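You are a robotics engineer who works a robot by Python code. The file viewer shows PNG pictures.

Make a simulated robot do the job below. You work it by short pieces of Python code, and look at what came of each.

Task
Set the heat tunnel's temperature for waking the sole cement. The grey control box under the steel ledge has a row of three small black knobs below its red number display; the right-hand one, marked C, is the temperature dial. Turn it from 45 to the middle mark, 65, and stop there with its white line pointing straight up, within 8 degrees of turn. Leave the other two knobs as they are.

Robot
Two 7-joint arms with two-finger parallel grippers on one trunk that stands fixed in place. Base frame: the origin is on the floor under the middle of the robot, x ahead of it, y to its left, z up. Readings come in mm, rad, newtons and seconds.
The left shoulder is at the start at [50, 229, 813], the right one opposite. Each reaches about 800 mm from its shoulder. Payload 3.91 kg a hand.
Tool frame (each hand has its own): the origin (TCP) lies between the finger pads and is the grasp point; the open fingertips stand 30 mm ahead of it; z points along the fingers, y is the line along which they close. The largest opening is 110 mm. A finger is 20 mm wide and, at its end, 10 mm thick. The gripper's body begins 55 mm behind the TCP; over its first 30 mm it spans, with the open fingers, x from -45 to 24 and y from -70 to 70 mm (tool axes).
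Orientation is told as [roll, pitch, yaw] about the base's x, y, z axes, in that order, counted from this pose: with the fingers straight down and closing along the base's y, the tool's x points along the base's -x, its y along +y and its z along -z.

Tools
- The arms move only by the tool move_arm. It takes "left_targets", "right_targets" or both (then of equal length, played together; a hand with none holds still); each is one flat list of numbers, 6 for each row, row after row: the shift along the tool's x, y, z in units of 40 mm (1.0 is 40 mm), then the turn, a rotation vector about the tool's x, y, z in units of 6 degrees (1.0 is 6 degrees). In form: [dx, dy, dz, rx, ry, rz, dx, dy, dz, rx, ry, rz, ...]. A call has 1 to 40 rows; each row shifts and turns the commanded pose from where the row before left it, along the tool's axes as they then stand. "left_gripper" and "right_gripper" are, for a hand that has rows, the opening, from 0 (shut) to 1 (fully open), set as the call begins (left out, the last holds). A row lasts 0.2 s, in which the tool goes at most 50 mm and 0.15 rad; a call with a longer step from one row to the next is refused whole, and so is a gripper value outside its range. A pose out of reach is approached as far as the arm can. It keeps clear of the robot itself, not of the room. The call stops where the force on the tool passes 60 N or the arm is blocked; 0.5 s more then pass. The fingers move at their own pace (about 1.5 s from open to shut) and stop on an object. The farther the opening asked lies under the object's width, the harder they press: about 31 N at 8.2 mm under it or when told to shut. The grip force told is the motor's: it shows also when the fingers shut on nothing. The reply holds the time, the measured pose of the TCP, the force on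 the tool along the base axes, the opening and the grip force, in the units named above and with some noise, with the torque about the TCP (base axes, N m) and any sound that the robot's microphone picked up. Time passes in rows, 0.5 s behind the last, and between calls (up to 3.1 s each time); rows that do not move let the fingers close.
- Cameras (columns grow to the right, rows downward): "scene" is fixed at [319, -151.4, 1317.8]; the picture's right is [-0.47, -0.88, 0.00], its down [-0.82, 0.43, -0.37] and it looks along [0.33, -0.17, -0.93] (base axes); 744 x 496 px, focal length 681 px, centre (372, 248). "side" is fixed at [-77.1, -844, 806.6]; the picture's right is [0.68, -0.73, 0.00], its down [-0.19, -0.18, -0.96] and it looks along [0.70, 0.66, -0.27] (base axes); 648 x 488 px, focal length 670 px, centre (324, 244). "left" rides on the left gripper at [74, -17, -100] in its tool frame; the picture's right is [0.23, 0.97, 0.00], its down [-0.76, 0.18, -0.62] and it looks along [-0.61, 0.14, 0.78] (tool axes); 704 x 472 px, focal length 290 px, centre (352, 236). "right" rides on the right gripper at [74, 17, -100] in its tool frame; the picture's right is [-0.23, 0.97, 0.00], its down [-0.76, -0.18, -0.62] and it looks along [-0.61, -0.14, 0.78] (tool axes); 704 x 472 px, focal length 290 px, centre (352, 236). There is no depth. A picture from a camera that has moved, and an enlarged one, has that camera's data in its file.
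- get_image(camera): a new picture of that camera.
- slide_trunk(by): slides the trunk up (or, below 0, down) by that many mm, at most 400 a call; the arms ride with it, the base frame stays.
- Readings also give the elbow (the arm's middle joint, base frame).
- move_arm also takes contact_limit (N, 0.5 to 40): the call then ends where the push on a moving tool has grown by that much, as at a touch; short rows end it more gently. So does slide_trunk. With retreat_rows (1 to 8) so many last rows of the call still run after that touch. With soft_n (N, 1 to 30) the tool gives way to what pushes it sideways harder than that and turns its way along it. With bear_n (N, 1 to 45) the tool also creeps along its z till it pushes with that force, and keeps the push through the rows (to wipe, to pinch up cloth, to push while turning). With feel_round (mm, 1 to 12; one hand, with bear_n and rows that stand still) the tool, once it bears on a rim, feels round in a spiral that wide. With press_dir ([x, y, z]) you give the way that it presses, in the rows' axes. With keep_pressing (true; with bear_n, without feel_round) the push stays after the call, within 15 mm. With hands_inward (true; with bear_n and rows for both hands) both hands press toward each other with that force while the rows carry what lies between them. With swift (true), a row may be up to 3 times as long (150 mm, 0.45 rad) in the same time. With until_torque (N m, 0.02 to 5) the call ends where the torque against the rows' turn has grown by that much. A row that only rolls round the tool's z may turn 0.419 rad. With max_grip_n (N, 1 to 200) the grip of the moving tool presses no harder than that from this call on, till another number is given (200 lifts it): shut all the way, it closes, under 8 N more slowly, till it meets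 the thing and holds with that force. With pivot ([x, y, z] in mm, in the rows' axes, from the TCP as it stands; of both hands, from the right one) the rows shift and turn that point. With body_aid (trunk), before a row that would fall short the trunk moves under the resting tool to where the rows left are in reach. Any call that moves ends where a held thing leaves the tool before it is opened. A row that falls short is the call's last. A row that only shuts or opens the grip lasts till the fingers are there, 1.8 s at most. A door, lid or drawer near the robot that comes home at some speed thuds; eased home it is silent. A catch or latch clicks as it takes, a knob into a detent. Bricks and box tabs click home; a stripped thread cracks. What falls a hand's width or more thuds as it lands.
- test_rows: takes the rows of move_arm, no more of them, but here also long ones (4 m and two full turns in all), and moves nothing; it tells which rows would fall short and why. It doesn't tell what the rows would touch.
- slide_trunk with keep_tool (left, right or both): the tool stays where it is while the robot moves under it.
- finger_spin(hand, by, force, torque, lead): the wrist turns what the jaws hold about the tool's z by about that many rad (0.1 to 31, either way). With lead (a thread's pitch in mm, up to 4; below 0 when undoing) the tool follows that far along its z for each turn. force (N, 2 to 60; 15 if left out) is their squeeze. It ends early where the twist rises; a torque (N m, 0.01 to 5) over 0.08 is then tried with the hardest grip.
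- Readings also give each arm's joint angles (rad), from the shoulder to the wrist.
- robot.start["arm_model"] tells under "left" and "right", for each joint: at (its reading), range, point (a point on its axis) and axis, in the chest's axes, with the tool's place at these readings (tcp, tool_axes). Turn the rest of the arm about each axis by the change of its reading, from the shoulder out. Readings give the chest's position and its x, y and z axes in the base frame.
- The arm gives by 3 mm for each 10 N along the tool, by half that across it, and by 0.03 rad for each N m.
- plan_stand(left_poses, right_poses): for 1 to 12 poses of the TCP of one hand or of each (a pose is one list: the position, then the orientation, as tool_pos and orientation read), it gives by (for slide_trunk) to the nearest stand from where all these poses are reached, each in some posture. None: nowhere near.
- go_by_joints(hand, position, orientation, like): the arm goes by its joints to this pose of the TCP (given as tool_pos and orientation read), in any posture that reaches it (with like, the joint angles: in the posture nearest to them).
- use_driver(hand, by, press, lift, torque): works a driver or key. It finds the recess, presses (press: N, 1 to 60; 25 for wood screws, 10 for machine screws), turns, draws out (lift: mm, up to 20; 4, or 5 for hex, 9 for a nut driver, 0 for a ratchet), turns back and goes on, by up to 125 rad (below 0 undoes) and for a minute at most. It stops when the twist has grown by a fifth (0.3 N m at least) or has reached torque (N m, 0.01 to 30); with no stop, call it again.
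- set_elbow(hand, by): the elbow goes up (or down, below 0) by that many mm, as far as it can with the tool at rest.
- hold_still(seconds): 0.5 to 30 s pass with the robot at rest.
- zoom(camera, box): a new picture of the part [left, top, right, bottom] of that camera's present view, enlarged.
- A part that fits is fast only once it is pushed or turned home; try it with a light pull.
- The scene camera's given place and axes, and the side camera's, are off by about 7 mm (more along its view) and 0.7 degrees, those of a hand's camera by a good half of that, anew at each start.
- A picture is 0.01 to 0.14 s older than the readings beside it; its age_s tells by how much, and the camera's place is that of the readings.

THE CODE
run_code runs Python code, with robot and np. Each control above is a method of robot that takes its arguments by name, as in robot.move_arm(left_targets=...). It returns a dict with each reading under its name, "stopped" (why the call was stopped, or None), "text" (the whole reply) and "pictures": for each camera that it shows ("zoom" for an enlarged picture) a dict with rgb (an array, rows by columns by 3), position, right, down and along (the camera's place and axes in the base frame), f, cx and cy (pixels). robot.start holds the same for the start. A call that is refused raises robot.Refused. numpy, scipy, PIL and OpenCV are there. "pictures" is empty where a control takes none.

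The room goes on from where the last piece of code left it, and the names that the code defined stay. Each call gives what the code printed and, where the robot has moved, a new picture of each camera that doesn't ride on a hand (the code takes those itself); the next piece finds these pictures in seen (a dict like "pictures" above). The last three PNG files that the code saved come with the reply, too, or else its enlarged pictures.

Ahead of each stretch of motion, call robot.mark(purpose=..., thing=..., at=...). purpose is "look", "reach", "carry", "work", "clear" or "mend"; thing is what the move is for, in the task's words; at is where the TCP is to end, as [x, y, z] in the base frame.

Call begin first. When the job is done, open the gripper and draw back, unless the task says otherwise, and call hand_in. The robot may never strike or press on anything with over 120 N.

Request:
begin()

```text
The code runs in /workdir/runs/start0.
t: 0.0
left_tool_pos: [284.6, -44.9, 669.8]
left_orientation: [0.0, 0.003, 0.0]
left_contact_force: [-0.3, -0.1, 0.4]
left_wrist_torque: [-0.02, -0.05, -0.03]
left_gripper_width: 110.2
left_gripper_force: 0.0
left_joint angles: [1.293, 0.03, -1.199, 1.995, 1.45, -2.009, 1.887]
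left_elbow: [350.9, 219.7, 733.6]
right_tool_pos: [252.6, -330.8, 632.5]
right_orientation: [0.0, 0.002, 0.003]
right_contact_force: [0.2, 0.2, -0.7]
right_wrist_torque: [-0.02, 0.03, 0.03]
right_gripper_width: 110.0
right_gripper_force: 0.1
right_joint angles: [-0.218, 1.234, 0.405, 2.51, 1.51, -1.937, 0.822]
right_elbow: [46.1, -522.0, 718.1]
trunk travel left (down, up): [-33.0, 470.0]
chest position: [-0.1, -0.5, 811.7]
chest axes: [[1.0, 0.0, 0.0], [0.0, 1.0, 0.0], [0.0, 0.0, 1.0]]
at 0 s; pictures: scene, side
```

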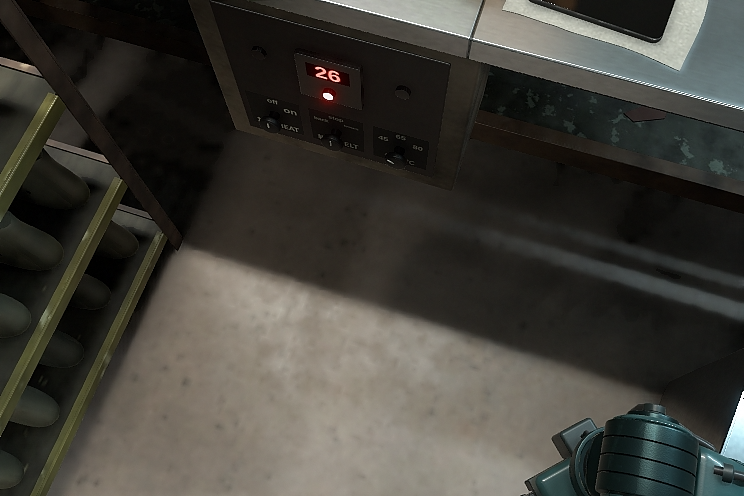

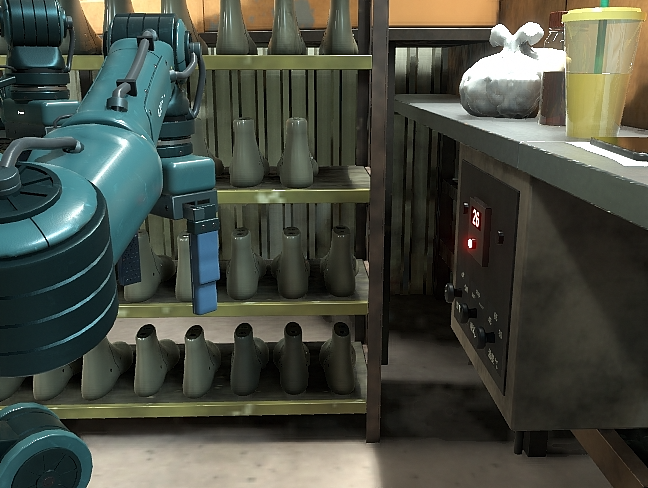

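```python
from PIL import Image
print(robot.start.keys())
print(robot.start['arm_model'])
z1=robot.zoom(camera='scene',box=[340,110,464,193])['pictures']['zoom']
z2=robot.zoom(camera='side',box=[425,265,535,375])['pictures']['zoom']
z3=robot.zoom(camera='scene',box=[190,0,490,200])['pictures']['zoom']
def sv(p,n,g=0.6):
    a=p['rgb'] if isinstance(p,dict) else p
    Image.fromarray((255*(a/255.)**g).astype(np.uint8)).save(n)
for i,z in enumerate([z1,z2,z3]):
    print({k:v for k,v in z.items() if k!='rgb'},z['rgb'].shape); sv(z,f'z{i}.png')
```

```text
dict_keys(['stopped', 'text', 't', 'left_tool_pos', 'left_orientation', 'left_contact_force', 'left_wrist_torque', 'left_gripper_width', 'left_gripper_force', 'left_joint angles', 'left_elbow', 'right_tool_pos', 'right_orientation', 'right_contact_force', 'right_wrist_torque', 'right_gripper_width', 'right_gripper_force', 'right_joint angles', 'right_elbow', 'trunk travel left (down, up)', 'chest position', 'chest axes', 'pictures', 'arm_model'])
{'left': {'at': [1.29399, 0.03002, -1.19904, 1.99578, 1.45124, -2.0087, 1.88688], 'range': [[-1.15192, 2.96706], [-0.40143, 2.56563], [-2.56563, 2.56563], [0.03491, 2.51327], [-2.86234, 2.86234], [-2.00713, 2.00713], [-3.00197, 3.00197]], 'point': [[50.0, 164.6, 0.0], [50.0, 229.0, 0.0], [139.4, 231.8, -25.4], [350.6, 219.7, -77.9], [342.1, 129.9, -39.3], [284.7, -45.7, 47.2], [284.7, -45.7, -7.8]], 'axis': [[0.0, -1.0, 0.0], [0.2734, 0.0, 0.9619], [-0.9615, -0.03, 0.2732], [-0.2442, -0.3631, -0.8992], [0.2814, 0.8608, -0.424], [-0.9505, 0.3107, 0.0], [0.0, -0.0001, 1.0]], 'slides': [False, False, False, False, False, False, False], 'tcp': [284.7, -45.7, -142.8], 'tool_axes': [[-1.0, -0.0001, 0.0], [-0.0001, 1.0, 0.0001], [0.0, 0.0001, -1.0]]}, 'right': {'at': [-0.21764, 1.23412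, 0.40422, 2.50996, 1.51006, -1.93679, 0.82257], 'range': [[-1.15192, 2.96706], [-0.40143, 2.56563], [-2.56563, 2.56563], [0.03491, 2.51327], [-2.86234, 2.86234], [-2.00713, 2.00713], [-3.00197, 3.00197]], 'point': [[50.0, -164.6, 0.0], [50.0, -229.0, 0.0], [43.4, -316.8, -30.0], [47.4, -524.2, -96.7], [123.3, -471.7, -63.6], [252.9, -331.9, 9.3], [252.8, -331.9, -45.7]], 'axis': [[0.0, -1.0, 0.0], [-0.9764, 0.0, 0.2159], [-0.0713, -0.9439, -0.3225], [-0.1967, -0.3037, 0.9322], [0.6349, 0.6851, 0.3571], [0.7338, -0.6794, -0.0013], [-0.0015, 0.0003, -1.0]], 'slides': [False, False, False, False, False, False, False], 'tcp': [252.6, -331.9, -180.7], 'tool_axes': [[-1.0, -0.0013, 0.0015], [-0.0013, 1.0, 0.0003], [-0.0015, 0.0003, -1.0]]}}
{'position': array([ 319. , -151.4, 1317.8]), 'right': array([-0.4675, -0.884 ,  0.    ]), 'down': array([-0.8211,  0.4342, -0.3705]), 'along': array([ 0.3275, -0.1732, -0.9288]), 'f': 4071.8, 'cx': 192.7, 'cy': 824.7, 'age_s': 0.082} (496, 744, 3)
{'position': array([ -77.1, -844. ,  806.6]), 'right': array([ 0.6847, -0.7288,  0.    ]), 'down': array([-0.1936, -0.1818, -0.9641]), 'along': array([ 0.7026,  0.6601, -0.2656]), 'f': 2974.1, 'cx': -368.1, 'cy': -93.2, 'age_s': 0.078} (488, 648, 3)
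{'position': array([ 319. , -151.4, 1317.8]), 'right': array([-0.4675, -0.884 ,  0.    ]), 'down': array([-0.8211,  0.4342, -0.3705]), 'along': array([ 0.3275, -0.1732, -0.9288]), 'f': 1689.8, 'cx': 451.4, 'cy': 615.0, 'age_s': 0.082} (496, 744, 3)
at 0 s; pictures: z0.png, z1.png, z2.png
```

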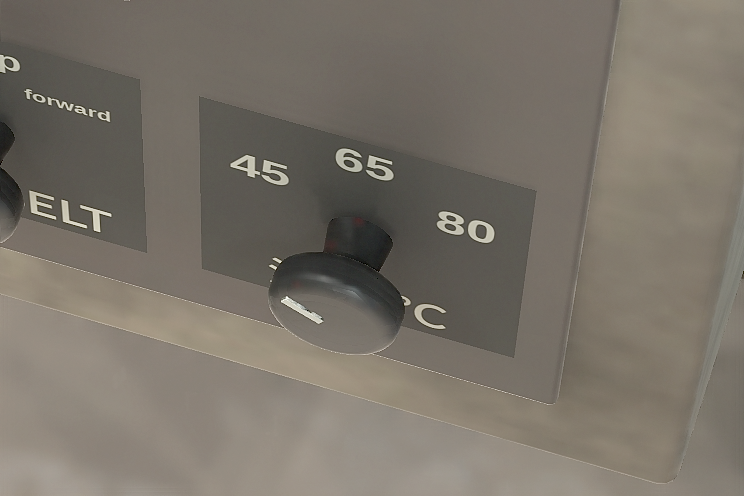

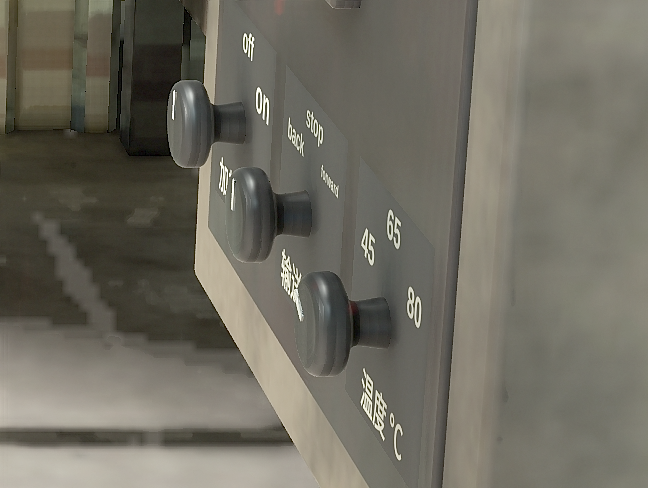

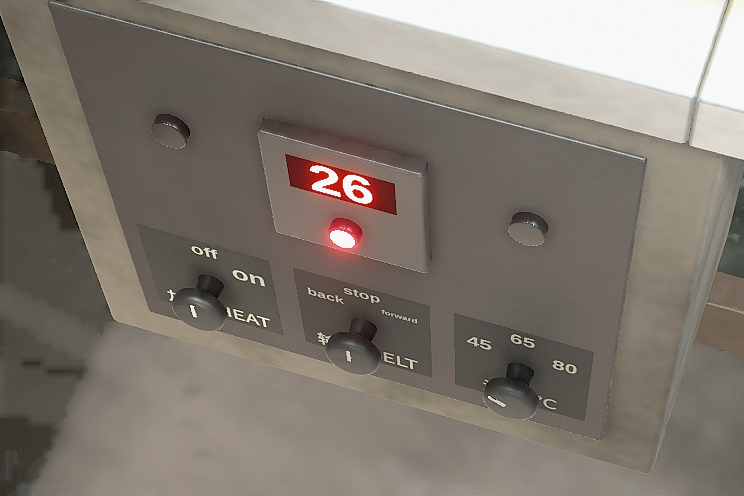

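```python
def ray(p,u,v):
    d=np.array(p['along'])+np.array(p['right'])*(u-p['cx'])/p['f']+np.array(p['down'])*(v-p['cy'])/p['f']
    return np.array(p['position'],float),d/np.linalg.norm(d)
def tri(*rs):
    A=np.zeros((3,3));b=np.zeros(3)
    for o,d in rs:
        M=np.eye(3)-np.outer(d,d);A+=M;b+=M@o
    x=np.linalg.solve(A,b)
    return x,[round(float(np.linalg.norm(np.cross(x-o,d))),1) for o,d in rs]
def proj(p,x):
    d=np.array(x)-p['position'];z=d@p['along']
    return np.array([p['cx']+p['f']*(d@p['right'])/z,p['cy']+p['f']*(d@p['down'])/z])
np.set_printoptions(precision=3,suppress=True)
z4=robot.zoom(camera='side',box=[380,140,648,440])['pictures']['zoom'];sv(z4,'z4.png')
print({k:v for k,v in z4.items() if k!='rgb'},z4['rgb'].shape)
for n,a,b in [('45',(z1,260,170),(368,247)),('65',(z1,365,164),(394,229)),('80',(z1,466,227),(414,307)),('line',(z1,302,310),(298,305)),('off',(z3,204,251),(248,46)),('on',(z3,248,277),(262,105)),('stop',(z3,362,294),(314,127)),('back',(z3,325,295),(296,137)),('fw',(z3,400,316),(330,182)),('l1',(z3,194,311),(173,104)),('l2',(z3,348,355),(233,196))]:
    print(n,tri(ray(*a),ray(z2,*b)))
for c in ['left','right']:
    p=robot.get_image(camera=c)['pictures'][c];sv(p,c+'.png')
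```

```text
{'position': array([ -77.1, -844. ,  806.6]), 'right': array([ 0.685, -0.729,  0.   ]), 'down': array([-0.194, -0.182, -0.964]), 'along': array([ 0.703,  0.66 , -0.266]), 'f': 1090.5, 'cx': 121.0, 'cy': 169.2, 'age_s': 0.078} (488, 648, 3)
45 (array([ 763.83 , -401.198,  443.389]), [11.7, 11.7])
65 (array([ 745.147, -419.636,  460.017]), [11.3, 11.3])
80 (array([ 726.292, -438.197,  444.245]), [11.1, 11.1])
line (array([ 730.606, -395.538,  431.144]), [11.5, 11.5])
off (array([ 886.573, -280.314,  457.951]), [13.9, 13.9])
on (array([ 867.926, -298.672,  442.876]), [13.5, 13.5])
stop (array([ 815.714, -350.162,  460.004]), [12.9, 12.9])
back (array([ 832.763, -333.466,  447.591]), [12.8, 12.8])
fw (array([ 799.249, -366.579,  447.875]), [12.4, 12.4])
l1 (array([ 866.338, -261.053,  434.662]), [13.8, 13.8])
l2 (array([ 797.282, -330.336,  433.754]), [12.8, 12.8])
at 0 s; pictures: z4.png, left.png, right.png
```

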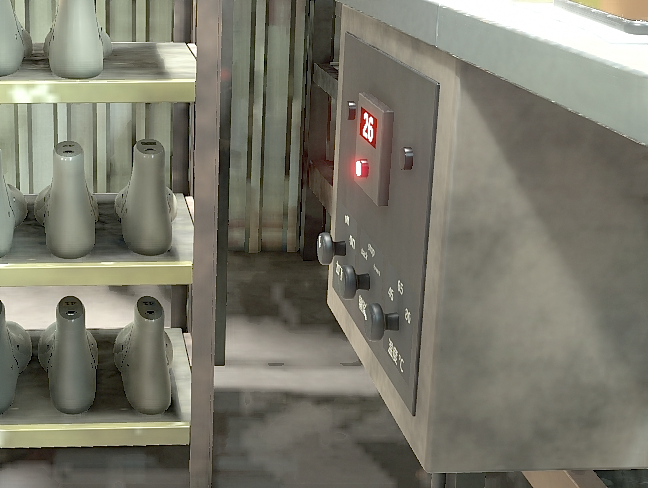

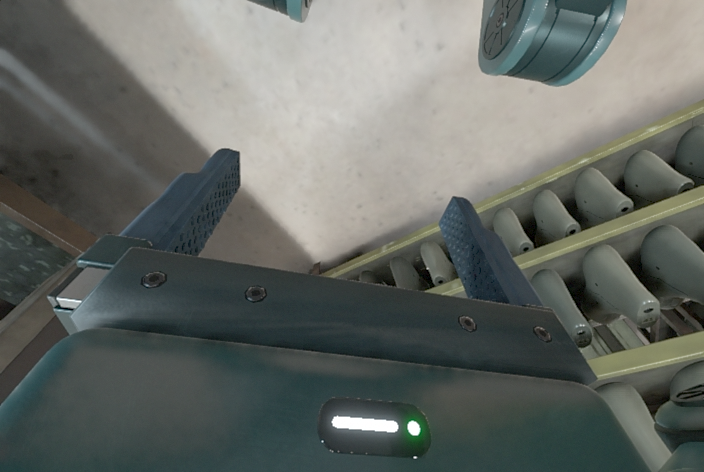

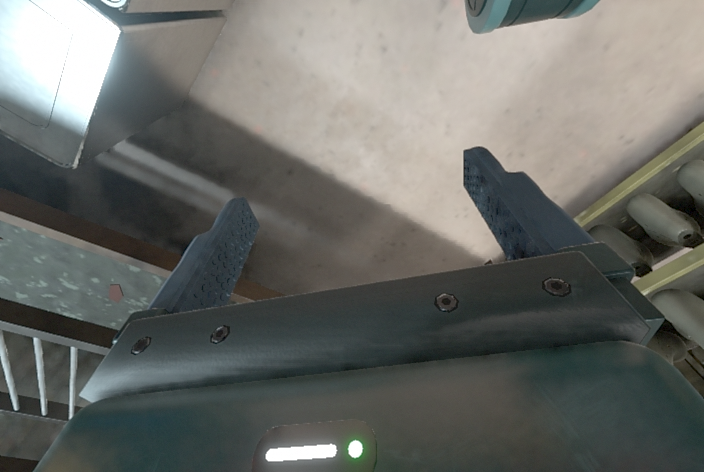

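```python
from scipy.spatial.transform import Rotation as Rot
from PIL import ImageDraw
R0=np.diag([-1.,1,-1])
def ori2R(o): return Rot.from_euler('xyz',o).as_matrix()@R0
def R2ori(R): return Rot.from_matrix(R@R0.T).as_euler('xyz')
S=robot.start
z5=robot.zoom(camera='side',box=[90,190,270,326])['pictures']['zoom']
z6=robot.zoom(camera='scene',box=[500,376,680,496])['pictures']['zoom']
Rr=ori2R(S['right_orientation']);pr=np.array(S['right_tool_pos'])
def draw(p,pts,n,g=0.6,s=1):
    im=Image.fromarray((255*(p['rgb']/255.)**g).astype(np.uint8));im=im.resize((im.width*s,im.height*s),Image.BICUBIC);d=ImageDraw.Draw(im)
    for x in pts:
        u,v=proj(p,x)*s;d.ellipse([u-2,v-2,u+2,v+2],outline='red')
    im.save(n)
pts=[pr+Rr@np.array([x,y,30]) for x in(-10,10) for y in(-65,-55,55,65)]
draw(z5,pts,'z5.png');draw(z6,pts+[pr+Rr@np.array([x,y,z]) for x in(-45,24) for y in(-70,70) for z in (-55,-85)],'z6.png')
def Rtool(az,el,roll):
    z=np.array([np.cos(az)*np.cos(el),np.sin(az)*np.cos(el),-np.sin(el)])
    y=np.array([-np.sin(az),np.cos(az),0]);x=np.cross(y,z)
    return np.c_[x,y,z]@Rot.from_rotvec([0,0,roll]).as_matrix()
d2r=np.pi/180
for az,el in [(-45,0),(-45,10),(-40,10),(-35,10),(-35,15),(-45,25),(-30,20)]:
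    R=Rtool(az*d2r,el*d2r,0)
    r=robot.plan_stand(right_poses=[[721,-397,427]+list(R2ori(R))]);print(az,el,r['text'])
```

```text
solution.py:74: UserWarning: Gimbal lock detected. Setting third angle to zero since it is not possible to uniquely determine all angles.
-45 0 by: None
-45 10 by: None
-40 10 by: None
-35 10 by: None
-35 15 by: None
-45 25 by: None
-30 20 by: None
at 0 s; pictures: scene, side, z5.png, z6.png
```

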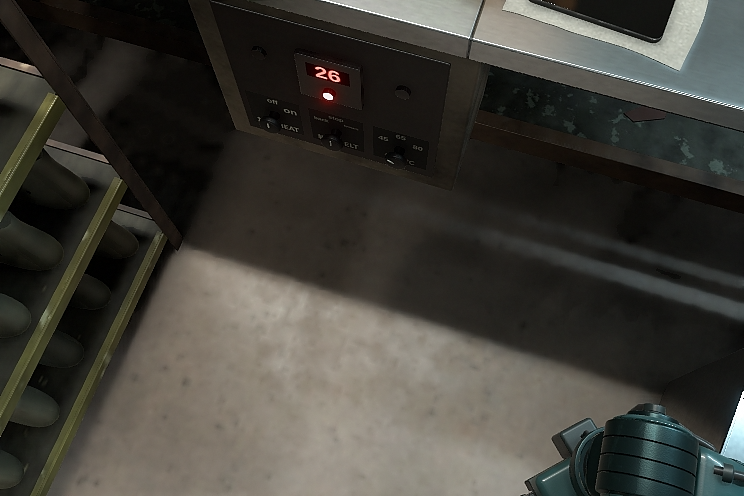

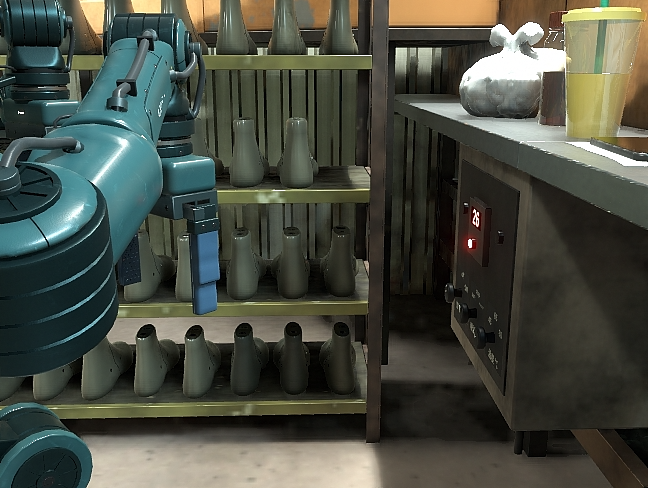

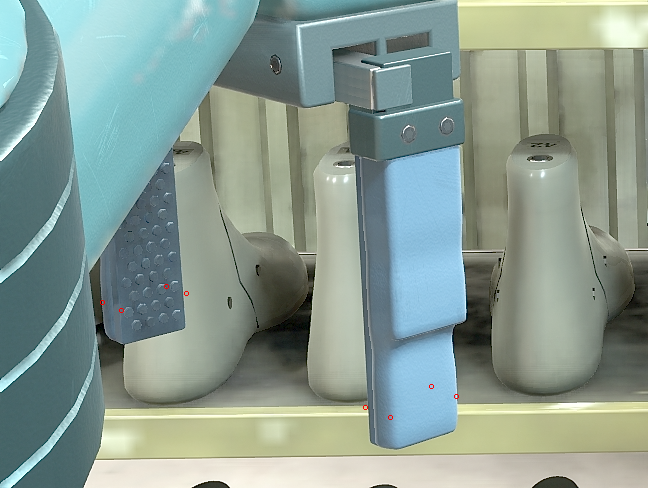

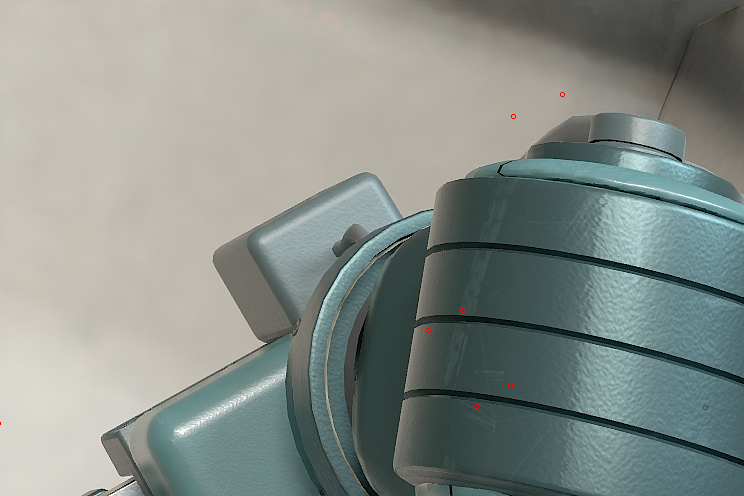

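```python
z7=robot.zoom(camera='side',box=[400,130,600,280])['pictures']['zoom'];sv(z7,'z7.png')
z8=robot.zoom(camera='side',box=[340,295,560,460])['pictures']['zoom'];sv(z8,'z8.png')
z9=robot.zoom(camera='scene',box=[0,70,300,270])['pictures']['zoom'];sv(z9,'z9.png')
```

```text
at 0 s; pictures: z7.png, z8.png, z9.png
```

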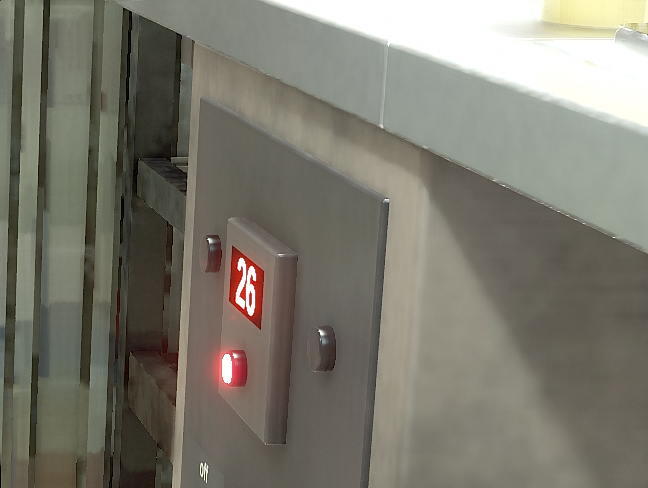

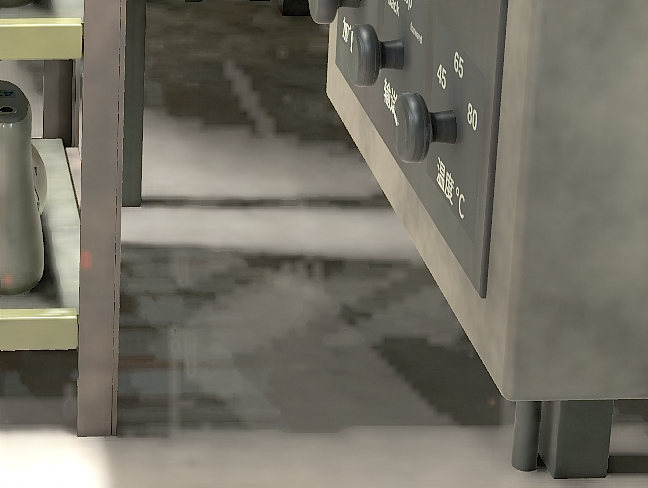

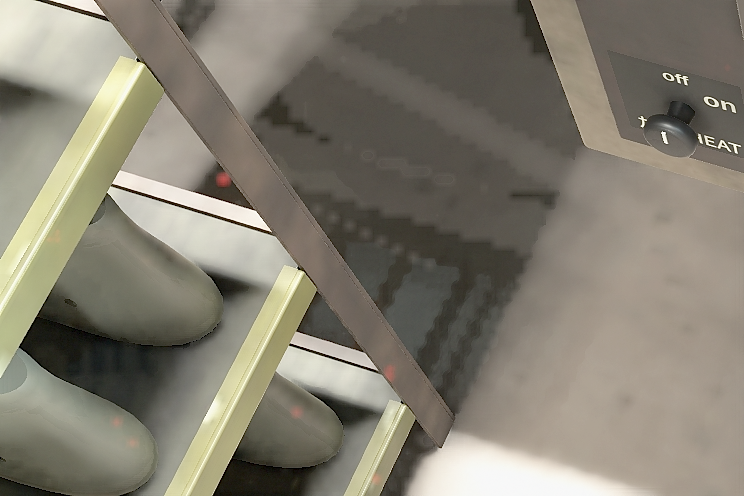

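```python
from scipy.optimize import least_squares
def adj(p,e):
    q=dict(p);R=Rot.from_rotvec(e[3:]).as_matrix()
    q['position']=np.array(p['position'])+e[:3]
    for k in('right','down','along'):q[k]=R@np.array(p[k])
    return q
obs={'45':((z1,260,170),(z2,368,247)),'65':((z1,365,164),(z2,394,229)),'80':((z1,466,227),(z2,414,307)),'line':((z1,302,310),(z2,298,305)),
'off':((z3,204,251),(z2,248,46)),'on':((z3,248,277),(z2,262,105)),'stop':((z3,362,294),(z2,314,127)),'l1':((z3,194,311),(z2,173,104)),'l2':((z3,348,355),(z2,233,196)),
'TL':((z3,49,3),(z7,201,98)),'TR':((z3,645,158),(z7,385,201)),'BR':((z1,553,404),(z8,481,297)),'26':((z3,341,185),(z7,246,287)),
'seamT':((z3,696,97),(z7,387,42)),'seamB':((z3,689,143),(z7,382,127)),
'footR':((z9,455,418),(z8,116,436)),'footL':((z9,441,447),(z8,78,436)),'sh1':((z9,415,418),(z8,78,349)),'sh2':((z9,316,289),(z8,82,58))}
names=list(obs)
X0=np.array([tri(ray(*obs[n][0]),ray(*obs[n][1]))[0] for n in names])
tips=[(pr+Rr@np.array([10,-65,30]),(390,450)),(pr+Rr@np.array([-10,-65,30]),(457,431)),(pr+Rr@np.array([10,55,30]),(122,345)),(pr+Rr@np.array([-10,55,30]),(185,329))]
def res(v):
    e1,e2=v[:6],v[6:12];X=dict(zip(names,v[14:].reshape(-1,3)));a,dd=v[12:14]
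    r=[e1[:3]/5,e1[3:]/(0.5*d2r),e2[:3]/5,e2[3:]/(0.5*d2r)]
    for n in names:
        for (p,u,w),e in zip(obs[n],(e1,e2)):
            r.append((proj(adj(p,e),X[n])-[u,w])/(1.5 if n[:2] not in('fo','sh') else 3))
    for x,uv in tips:r.append((proj(adj(z5,e2),x)-uv)/5)
    nn=np.array([np.cos(a),np.sin(a),0])
    r.append([(X[n]@nn-dd)/0.7 for n in['45','65','80','off','on','stop','TL','TR','BR']])
    r.append([X['footR'][2]/2,X['footL'][2]/2,(X['TL'][2]-X['TR'][2])/.5,(X['l1'][2]-X['l2'][2])/.5,(X['off'][2]-X['65'][2])/1])
    r.append((X['TR']-X['BR'])[:2]/.5);r.append((X['sh1']-X['sh2'])[:2]/1)
    return np.concatenate(r)
s=least_squares(res,np.r_[np.zeros(12),-45*d2r,820,X0.ravel()],x_scale='jac')
print(s.cost,s.x[:3],s.x[3:6]/d2r,s.x[6:9],s.x[9:12]/d2r,s.x[12]/d2r,s.x[13])
XX=dict(zip(names,s.x[14:].reshape(-1,3)))
for n in names:print(n,XX[n])
eS,eD=s.x[:6],s.x[6:12];az0=s.x[12];nin=np.array([np.cos(az0),np.sin(az0),0]);dpl=s.x[13]
def onplane(p,u,v,n,d):
    o,r=ray(p,u,v);return o+r*(d-o@n)/(r@n)
print('standoff',[dpl-XX[n]@nin for n in('line','l1','l2')])
dface=np.mean([XX[n]@nin for n in('line','l1','l2')])
for uv in[(283,299),(323,321),(336,315),(269,295),(404,312)]:print(uv,onplane(adj(z1,eS),*uv,nin,dface))
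AM=S['arm_model']['right']
def fk(q,cz=811.7,all=False):
    R=np.eye(3);t=np.zeros(3);P=[]
    for i in range(7):
        a=np.array(AM['axis'][i]);a=a/np.linalg.norm(a);p=np.array(AM['point'][i]);P.append(R@p+t+[0,0,cz])
        Ri=Rot.from_rotvec(a*(q[i]-AM['at'][i])).as_matrix()
        t=t+R@(p-Ri@p);R=R@Ri
    o=(R@np.array(AM['tcp'])+t+[0,0,cz],R@np.array(AM['tool_axes']).T)
    return o+(np.array(P),) if all else o
for q4 in[0.035,.1,.2,.3,.4,.6,.8]:
    q=np.array(AM['at']);q[3]=q4;P=fk(q,all=True)[2];print(q4,np.linalg.norm(P[5]-P[1]))
```

```text
9.710083386631476 [-2.261  1.744  0.337] [0.638 0.139 0.969] [-4.108  2.67   3.369] [ 0.275 -0.492 -0.446] -44.9097410493582 821.3138638392202
45 [ 770.487 -389.865  445.582]
65 [ 751.816 -408.558  462.101]
80 [ 733.2   -427.126  445.928]
line [ 736.847 -384.165  433.572]
off [ 892.325 -268.313  461.916]
on [ 873.994 -286.639  446.404]
stop [ 821.987 -338.522  462.982]
l1 [ 872.524 -248.522  437.912]
l2 [ 802.47  -318.731  437.598]
TL [ 929.053 -231.684  654.4  ]
TR [ 714.414 -447.444  654.442]
BR [ 714.366 -447.606  365.948]
26 [ 814.248 -330.934  584.962]
seamT [ 693.697 -453.5    719.217]
seamB [ 693.48  -454.355  686.863]
footR [979.755 -30.489  -0.011]
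footL [960.11  -10.065   0.122]
sh1 [957.14   -8.959  73.958]
sh2 [957.026  -8.857 304.492]
standoff [np.float64(28.246775548016217), np.float64(27.920471433376292), np.float64(27.967605923329984)]
(283, 299) [ 740.49  -380.797  436.184]
(323, 321) [ 733.164 -388.145  430.787]
(336, 315) [ 730.89  -390.427  435.667]
(269, 295) [ 743.028 -378.25   436.206]
(404, 312) [ 718.946 -402.408  446.681]
0.035 610.6841630572468
0.1 611.3141227100307
0.2 611.0228762326279
0.3 609.2047927552466
0.4 605.8644201554853
0.6 594.6540187620404
0.8 577.5037785443965
at 0 s; pictures: none, as the robot has not moved
```

```python
Kf=np.array([732,-389,430.]);Kc=Kf+6.5*nin
def Rgrip(tau,phi,n=None):
    n=nin if n is None else n
    y=np.array([-n[1],n[0],0]);y/=np.linalg.norm(y);x=np.cross(y,n)
    return np.c_[x,y,n]@Rot.from_rotvec([0,0,phi*d2r]).as_matrix()@Rot.from_rotvec([0,tau*d2r,0]).as_matrix()
Sh=np.array([50,-229.5,778.7])
for tau in(15,20,25,30,35,40):
    for phi in(16,46,76):
        R=Rgrip(tau,phi);p=Kc-20*R[:,2];w=p-190*R[:,2]
        r=robot.plan_stand(right_poses=[list(p)+list(R2ori(R))])
        print(tau,phi,p,round(np.linalg.norm(w-Sh),1),r['text'])
def rows_to(p0,Ra,poses):
    out=[]
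    for p,R in poses:
        out+=list(Ra.T@(p-p0)/40)+list(Rot.from_matrix(Ra.T@R).as_rotvec()/(6*d2r));p0,Ra=p,R
    return [float(x) for x in out]
for tau in(20,25,30):
    poses=[]
    R=Rgrip(tau,16);poses.append((Kc-120*R[:,2],R))
    for phi in(16,31,46,61,76):
        R=Rgrip(tau,phi);poses.append((Kc-20*R[:,2],R))
    r=robot.test_rows(right_targets=rows_to(pr,Rr,poses));print(tau,r['text'])
```

```text
15 16 [ 721.914 -380.961  434.976] 610.2 by: None
15 46 [ 720.293 -382.587  433.596] 603.8 by: None
15 76 [ 719.376 -383.507  431.252] 609.7 by: None
20 16 [ 721.962 -381.656  436.575] 603.0 by: None
20 46 [ 719.819 -383.805  434.752] 594.6 by: None
20 76 [ 718.607 -385.021  431.655] 602.4 by: None
25 16 [ 722.121 -382.442  438.125] 597.8 by: None
25 46 [ 719.474 -385.098  435.872] 587.2 by: None
25 76 [ 717.976 -386.6    432.045] 597.0 by: None
30 16 [ 722.391 -383.313  439.613] 594.4 by: None
30 46 [ 719.258 -386.455  436.947] 581.8 by: None
30 76 [ 717.486 -388.233  432.419] 593.5 by: None
35 16 [ 722.768 -384.262  441.027] 593.0 by: None
35 46 [ 719.175 -387.867  437.969] 578.5 by: None
35 76 [ 717.142 -389.906  432.775] 592.0 by: None
40 16 [ 723.251 -385.282  442.358] 593.6 by: None
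40 46 [ 719.224 -389.322  438.93 ] 577.4 by: None
40 76 [ 716.946 -391.607  433.11 ] 592.5 by: None
20 right hand would fall short: row 2, 3, 5, 6 (row 2: the arm is stretched; short by 10.0 mm and 0.0 rad; no clear posture reaches the last pose from here; with body_aid the robot looks for a place from which the rows are in reach)
25 right hand would fall short: row 2, 5, 6 (row 2: the arm is stretched; short by 3.0 mm and 0.0 rad; no clear posture reaches the last pose from here; with body_aid the robot looks for a place from which the rows are in reach)
30 right hand would fall short: row 5, 6 (row 5: joint 7 at its end (1 is at the shoulder); short by 0.0 mm and 0.052 rad; no clear posture reaches the last pose from here; with body_aid the robot looks for a place from which the rows are in reach)
at 0 s; pictures: scene, side
```

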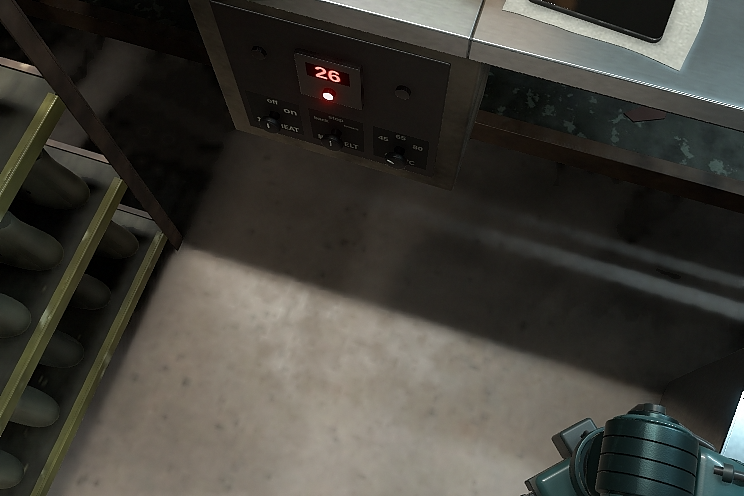

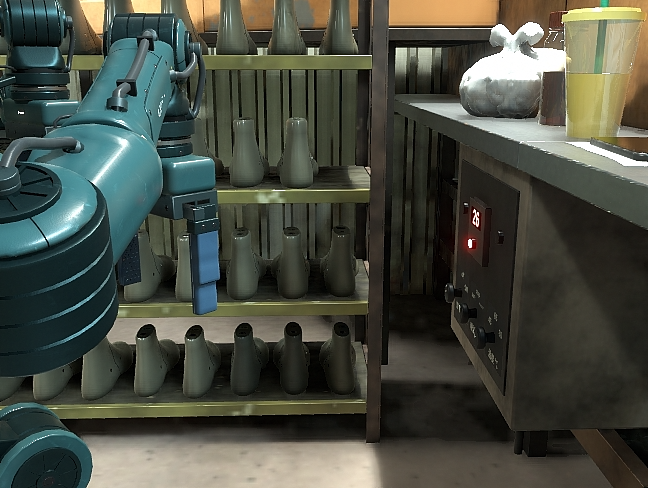

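```python
lo,hi=np.array(AM['range']).T
def ik(p,R,q0,cz=778.7,w=0.5):
    def f(q):
        pp,RR=fk(q,cz)
        return np.r_[(pp-p),300*Rot.from_matrix(R.T@RR).as_rotvec(),w*(q-q0)]
    s=least_squares(f,np.clip(q0,lo+1e-3,hi-1e-3),bounds=(lo,hi));return s.x,np.linalg.norm(s.fun[:6])
qs=np.array(S['right_joint angles'])
R=Rgrip(25,16);Ppre=Kc-130*R[:,2]
print(Ppre,R2ori(R))
for seed in([0.4,.4,.3,1.2,1.5,.5,.5],[0.4,.5,-.3,1.2,1.5,.5,0],[0.4,.2,0,1.2,1.5,.5,0],[0.8,.6,1,1.2,1.5,.5,0],list(qs)):
    q,e=ik(Ppre,R,np.array(seed));print('pre',q,round(e,2),fk(q,778.7,True)[2][3]);qp=q.copy()
    for d in(100,70,45):q,e=ik(Kc-d*R[:,2],R,q)
    for phi in(16,31,46,61,76):
        Rg=Rgrip(25,phi);q,e=ik(Kc-20*Rg[:,2],Rg,q)
        if phi in(16,46,76):print('   ',phi,q,round(e,2),fk(q,778.7,True)[2][3])
    print('   path',[fk(qs+(qp-qs)*t,778.7)[0].round() for t in(.25,.5,.75)])
```

```text
[ 642.47  -321.134  482.812] [ 0.596 -1.058 -1.318]
pre [ 0.525  0.246 -0.385  1.329  2.551  1.109 -1.712] 0.0 [ 217.561 -297.319  526.2  ]
    16 [ 0.864  0.195 -0.421  0.553  2.429  0.699 -1.448] 0.0 [ 294.367 -281.263  594.163]
    46 [ 0.728  0.244 -0.309  0.695  2.255  0.463 -0.9  ] 0.0 [ 265.321 -297.928  565.659]
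    76 [ 0.745  0.307 -0.555  0.565  1.638  0.441  0.417] 0.01 [ 264.966 -312.651  570.632]
   path [array([ 384., -233.,  640.]), array([ 528., -273.,  708.]), array([ 632., -353.,  637.])]
pre [ 0.566  0.328 -0.516  1.329  2.631  1.158 -1.624] 0.0 [ 223.767 -319.687  537.699]
    16 [ 0.882  0.227 -0.554  0.553  2.524  0.722 -1.403] 0.0 [ 295.735 -288.702  598.283]
    46 [ 0.745  0.286 -0.442  0.695  2.324  0.499 -0.833] 0.0 [ 266.571 -308.303  570.593]
    76 [ 0.758  0.325 -0.637  0.565  1.712  0.464  0.423] 0.01 [ 266.227 -316.871  573.701]
   path [array([ 381., -228.,  638.]), array([ 528., -260.,  703.]), array([ 636., -337.,  631.])]
pre [ 0.507  0.198 -0.314  1.329  2.508  1.079 -1.761] 0.0 [ 214.727 -284.035  521.141]
    16 [ 0.857  0.177 -0.348  0.553  2.377  0.685 -1.472] 0.0 [ 293.824 -276.951  592.284]
    46 [ 0.721  0.219 -0.237  0.695  2.218  0.443 -0.936] 0.0 [ 264.967 -291.975  563.47 ]
    76 [ 0.739  0.297 -0.513  0.565  1.6    0.429  0.416] 0.01 [ 264.416 -310.419  569.183]
   path [array([ 386., -237.,  641.]), array([ 527., -280.,  711.]), array([ 629., -362.,  640.])]
pre [ 0.471  0.004 -0.05   1.329  2.349  0.945 -1.942] 0.0 [ 208.43  -229.293  511.491]
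    16 [ 0.841  0.104 -0.077  0.553  2.173  0.626 -1.554] 0.0 [ 293.171 -259.684  587.841]
    46 [ 0.711  0.126  0.031  0.695  2.078  0.361 -1.072] 0.0 [ 265.789 -268.547  558.764]
    76 [ 0.722  0.264 -0.381  0.565  1.469  0.392  0.419] 0.01 [ 263.051 -302.819  565.017]
   path [array([ 391., -249.,  648.]), array([ 524., -307.,  723.]), array([ 617., -394.,  649.])]
pre [ 0.602  0.381 -0.611  1.329 -0.454 -1.188  1.58 ] 0.01 [ 228.836 -333.743  547.298]
    16 [ 0.897  0.248 -0.648  0.553 -0.551 -0.736  1.772] 0.0 [ 297.021 -293.479  601.716]
    46 [ 0.761  0.314 -0.536  0.694 -0.77  -0.522  2.357] 0.0 [ 267.936 -315.106  574.764]
    76 [ 0.619  0.132  0.088  0.777 -1.571 -0.199  3.002] 20.12 [ 244.3   -271.618  540.096]
   path [array([ 371., -379.,  551.]), array([ 466., -412.,  494.]), array([ 554., -396.,  461.])]
at 0 s; pictures: none, as the robot has not moved
```

```python
F=np.diag([-1.,-1,1])
def RB(tau,phi,n=None):return Rgrip(tau,phi,n)@F
def smooth(n,a=0.2):
    t=(np.arange(n)+.5)/n;v=np.minimum(1,np.minimum(t,1-t)/a);return np.cumsum(v)/v.sum()
def path(p0,Ra,p1,Rb,n,a=0.2):
    rv=Rot.from_matrix(Ra.T@Rb).as_rotvec()
    return [(p0+(p1-p0)*s,Ra@Rot.from_rotvec(rv*s).as_matrix()) for s in smooth(n,a)]
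Rp=RB(25,16);Ppre=Kc-120*Rp[:,2]
print(Rot.from_matrix(Rr.T@Rp).as_rotvec()/d2r)
P1=path(pr,Rr,Ppre,Rp,22)
rows=np.array(rows_to(pr,Rr,P1)).reshape(-1,6);print(np.linalg.norm(rows[:,:3],axis=1).max()*40,np.linalg.norm(rows[:,3:],axis=1).max()*6*d2r)
up=np.array([0,0,32.])   # same as the trunk 32 mm lower
poses=path(pr,Rr,Ppre+up,Rp,22)+[(Kc+up-d*Rp[:,2],Rp) for d in(90,60,40)]+[(Kc+up-20*RB(25,ph)[:,2],RB(25,ph)) for ph in range(16,80,6)]
print(robot.test_rows(right_targets=rows_to(pr,Rr,poses))['text'])
q=qs.copy()
for i,(p,R) in enumerate(poses):
    q,e=ik(p-up,R,q,779.7)
    if i%3==0:print(i,q,round(e,1),fk(q,779.7,True)[2][3].round())
```

```text
[  78.248   13.863 -108.112]
24.14644373034865 0.13278270180051974
every row is in reach
0 [-0.195  1.267  0.369  2.505  1.516 -1.915  0.824] 0.0 [  52. -527.  692.]
3 [ 0.37   1.229 -0.266  2.406  1.358 -2.007  0.693] 0.0 [ 107. -519.  685.]
6 [ 0.977  1.124 -1.025  2.213  1.127 -2.007  0.41 ] 0.0 [ 180. -501.  705.]
9 [ 1.126  0.956 -1.291  2.015  0.845 -1.993  0.047] 0.0 [ 228. -471.  701.]
12 [ 1.201  0.826 -1.486  1.814  0.592 -1.866 -0.3  ] 0.0 [ 260. -444.  700.]
15 [ 1.248  0.721 -1.654  1.602  0.389 -1.643 -0.591] 0.0 [ 283. -419.  700.]
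18 [ 1.269  0.631 -1.787  1.375  0.233 -1.363 -0.809] 0.0 [ 299. -396.  698.]
21 [ 1.271  0.595 -1.831  1.278  0.181 -1.244 -0.875] 0.0 [ 304. -387.  696.]
24 [ 1.205  0.428 -1.824  0.765  0.202 -0.908 -0.916] 0.0 [ 319. -340.  671.]
27 [ 1.159  0.409 -1.79   0.64   0.078 -0.747 -0.663] 0.0 [ 316. -334.  659.]
30 [ 1.108  0.463 -1.732  0.689 -0.191 -0.696 -0.207] 0.0 [ 305. -350.  649.]
33 [ 1.047  0.462 -1.687  0.645 -0.498 -0.679  0.304] 0.0 [ 297. -350.  635.]
at 0 s; pictures: scene, side
```

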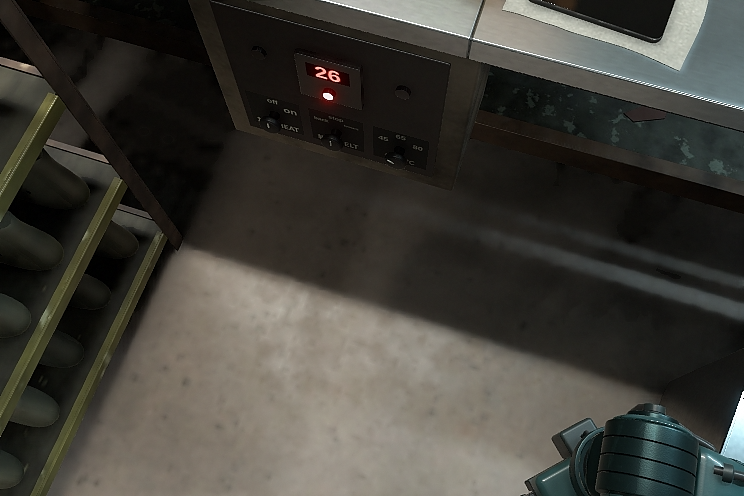

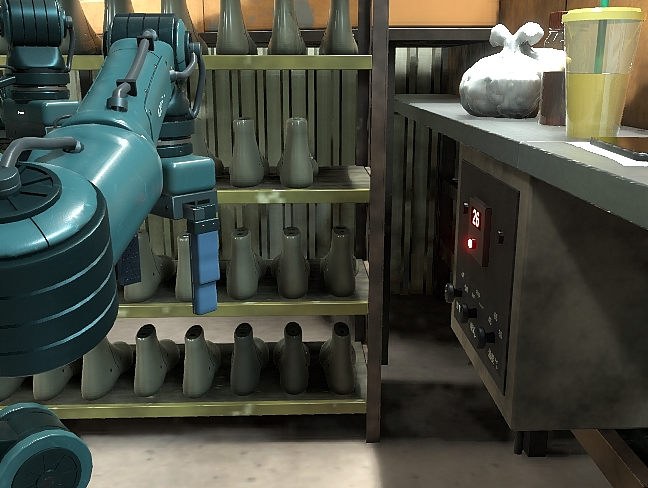

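```python
h0=robot.get_image(camera='right')['pictures']['right']
robot.mark(purpose='reach',thing='temperature dial (right-hand knob, marked C)',at=[float(v) for v in Ppre])
r=robot.slide_trunk(by=-32);print(r['text'])
def pose(r):return np.array(r['right_tool_pos']),ori2R(r['right_orientation'])
p0,Ra=pose(r)
rows=rows_to(p0,Ra,path(p0,Ra,Ppre,Rp,22))
t=robot.test_rows(right_targets=rows)['text'];print(t)
if 'every row' in t:
    r=robot.move_arm(right_targets=rows,right_gripper=0.55);print(r['text']);r1=r
    h1=robot.get_image(camera='right')['pictures']['right']
    draw(h1,[Kf]+[XX[n] for n in('45','65','80','stop','off','l1','l2','line','BR')],'h1.png',s=2)
```

```text
t: 1.1
left_tool_pos: [284.9, -45.7, 639.3]
left_orientation: [0.0, 0.003, 0.0]
left_contact_force: [1.1, -0.7, -0.8]
left_wrist_torque: [-0.02, 0.03, 0.01]
left_gripper_width: 110.2
left_gripper_force: 0.1
left_joint angles: [1.293, 0.03, -1.199, 1.995, 1.45, -2.009, 1.887]
left_elbow: [349.7, 220.0, 701.2]
right_tool_pos: [253.5, -332.4, 600.6]
right_orientation: [0.0, 0.002, 0.003]
right_contact_force: [0.6, -0.2, 0.0]
right_wrist_torque: [0.02, 0.01, 0.05]
right_gripper_width: 110.0
right_gripper_force: 0.0
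right_joint angles: [-0.216, 1.236, 0.401, 2.51, 1.51, -1.936, 0.824]
right_elbow: [46.5, -522.2, 683.7]
trunk travel left (down, up): [-1.0, 502.0]
chest position: [0.5, 0.4, 782.0]
chest axes: [[1.0, 0.0, 0.0], [0.0, 1.0, 0.0], [0.0, 0.0, 1.0]]
every row is in reach
t: 6.3
left_tool_pos: [284.8, -45.6, 638.8]
left_orientation: [0.0, 0.003, 0.0]
left_contact_force: [-1.3, 0.7, 0.3]
left_wrist_torque: [0.01, -0.02, 0.03]
left_gripper_width: 110.2
left_gripper_force: 0.0
left_joint angles: [1.293, 0.03, -1.197, 1.995, 1.45, -2.011, 1.887]
left_elbow: [349.7, 220.0, 701.2]
right_tool_pos: [648.8, -326.7, 479.5]
right_orientation: [-0.592, 1.056, 1.824]
right_contact_force: [0.4, 0.1, -0.2]
right_wrist_torque: [0.01, 0.01, 0.04]
right_gripper_width: 60.5
right_gripper_force: 0.0
right_joint angles: [1.304, 0.586, -1.888, 1.278, 0.211, -1.239, -0.843]
right_elbow: [304.6, -382.1, 704.2]
right joints allow a turn about the tool's z of: [4.712, -2.443]
trunk travel left (down, up): [-1.0, 502.0]
chest position: [0.1, 0.6, 779.7]
chest axes: [[1.0, 0.0, 0.0], [0.0, 1.0, 0.0], [0.0, 0.0, 1.0]]
at 6 s; pictures: scene, side, h1.png
```

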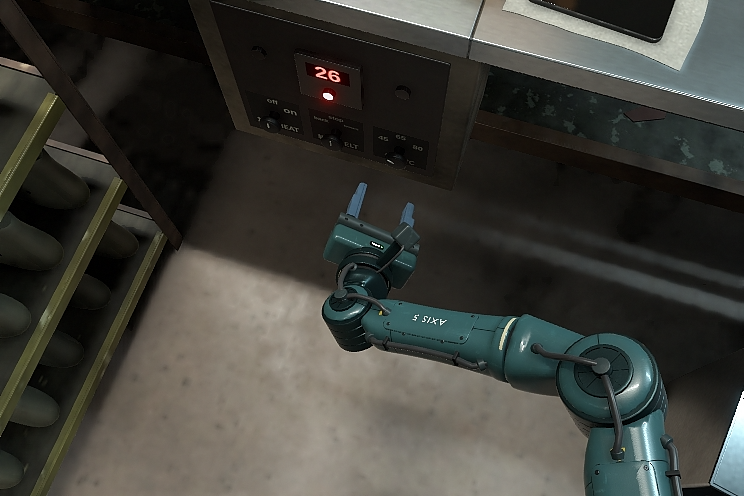

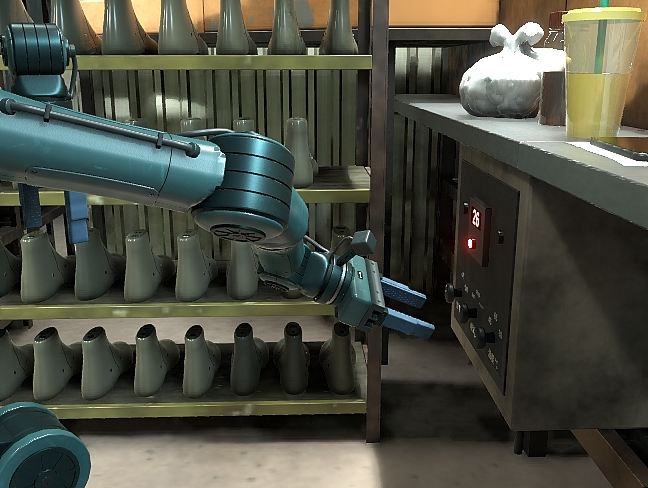

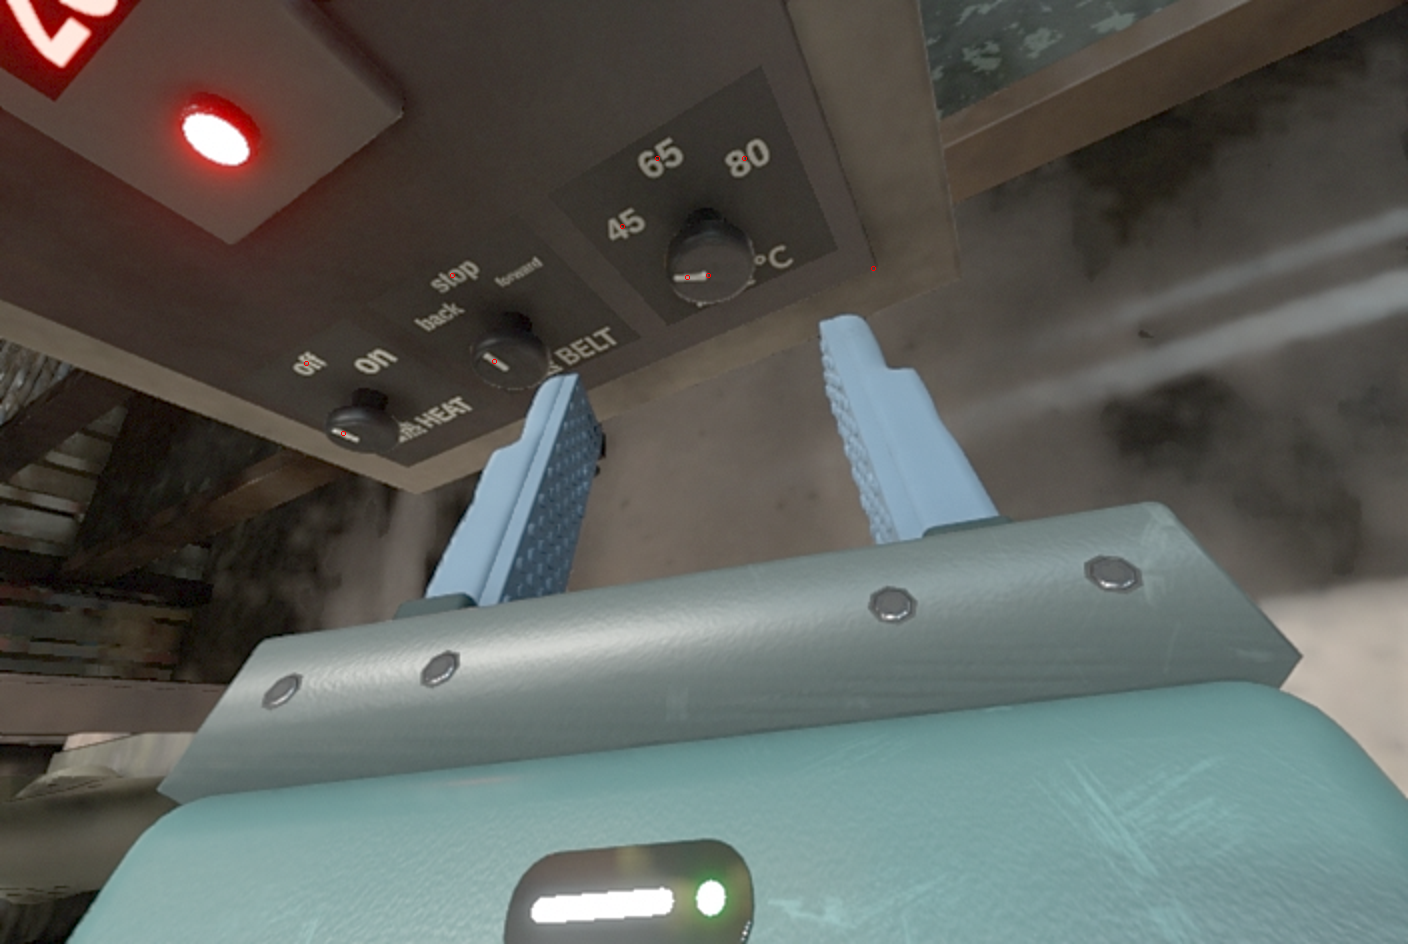

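```python
p1,R1=pose(r1)
za=robot.zoom(camera='scene',box=[315,125,465,225])['pictures']['zoom']
zb=robot.zoom(camera='side',box=[380,265,515,367])['pictures']['zoom']
zc=robot.zoom(camera='right',box=[220,50,490,231])['pictures']['zoom']
w=60.5/2
tp=[p1+R1@np.array([x,y,30]) for x in(-10,10) for y in(-w-10,-w,w,w+10)]
draw(adj(za,eS),tp+[Kf],'za.png',s=2);draw(adj(zb,eD),tp+[Kf],'zb.png',s=2);draw(zc,tp+[Kf],'zc.png',s=2)
for x in tp:print(R1.T@(x-p1),proj(adj(za,eS),x)*2,proj(adj(zb,eD),x)*2,proj(zc,x)*2)
```

```text
[-10.   -40.25  30.  ] [420.173 680.74 ] [365.266 388.275] [352.824 894.973]
[-10.   -30.25  30.  ] [486.094 708.628] [375.4   427.008] [443.216 877.405]
[-10.    30.25  30.  ] [880.804 875.608] [440.713 676.644] [1027.167  763.914]
[-10.    40.25  30.  ] [945.374 902.924] [452.221 720.626] [1130.295  743.871]
[ 10.   -40.25  30.  ] [470.754 582.021] [430.656 291.287] [278.342 731.941]
[ 10.   -30.25  30.  ] [537.587 610.474] [441.463 329.52 ] [375.557 711.299]
[10.   30.25 30.  ] [937.696 780.816] [511.153 576.078] [1007.127  577.197]
[10.   40.25 30.  ] [1003.139  808.677] [523.438 619.544] [1119.307  553.378]
at 6 s; pictures: za.png, zb.png, zc.png
```

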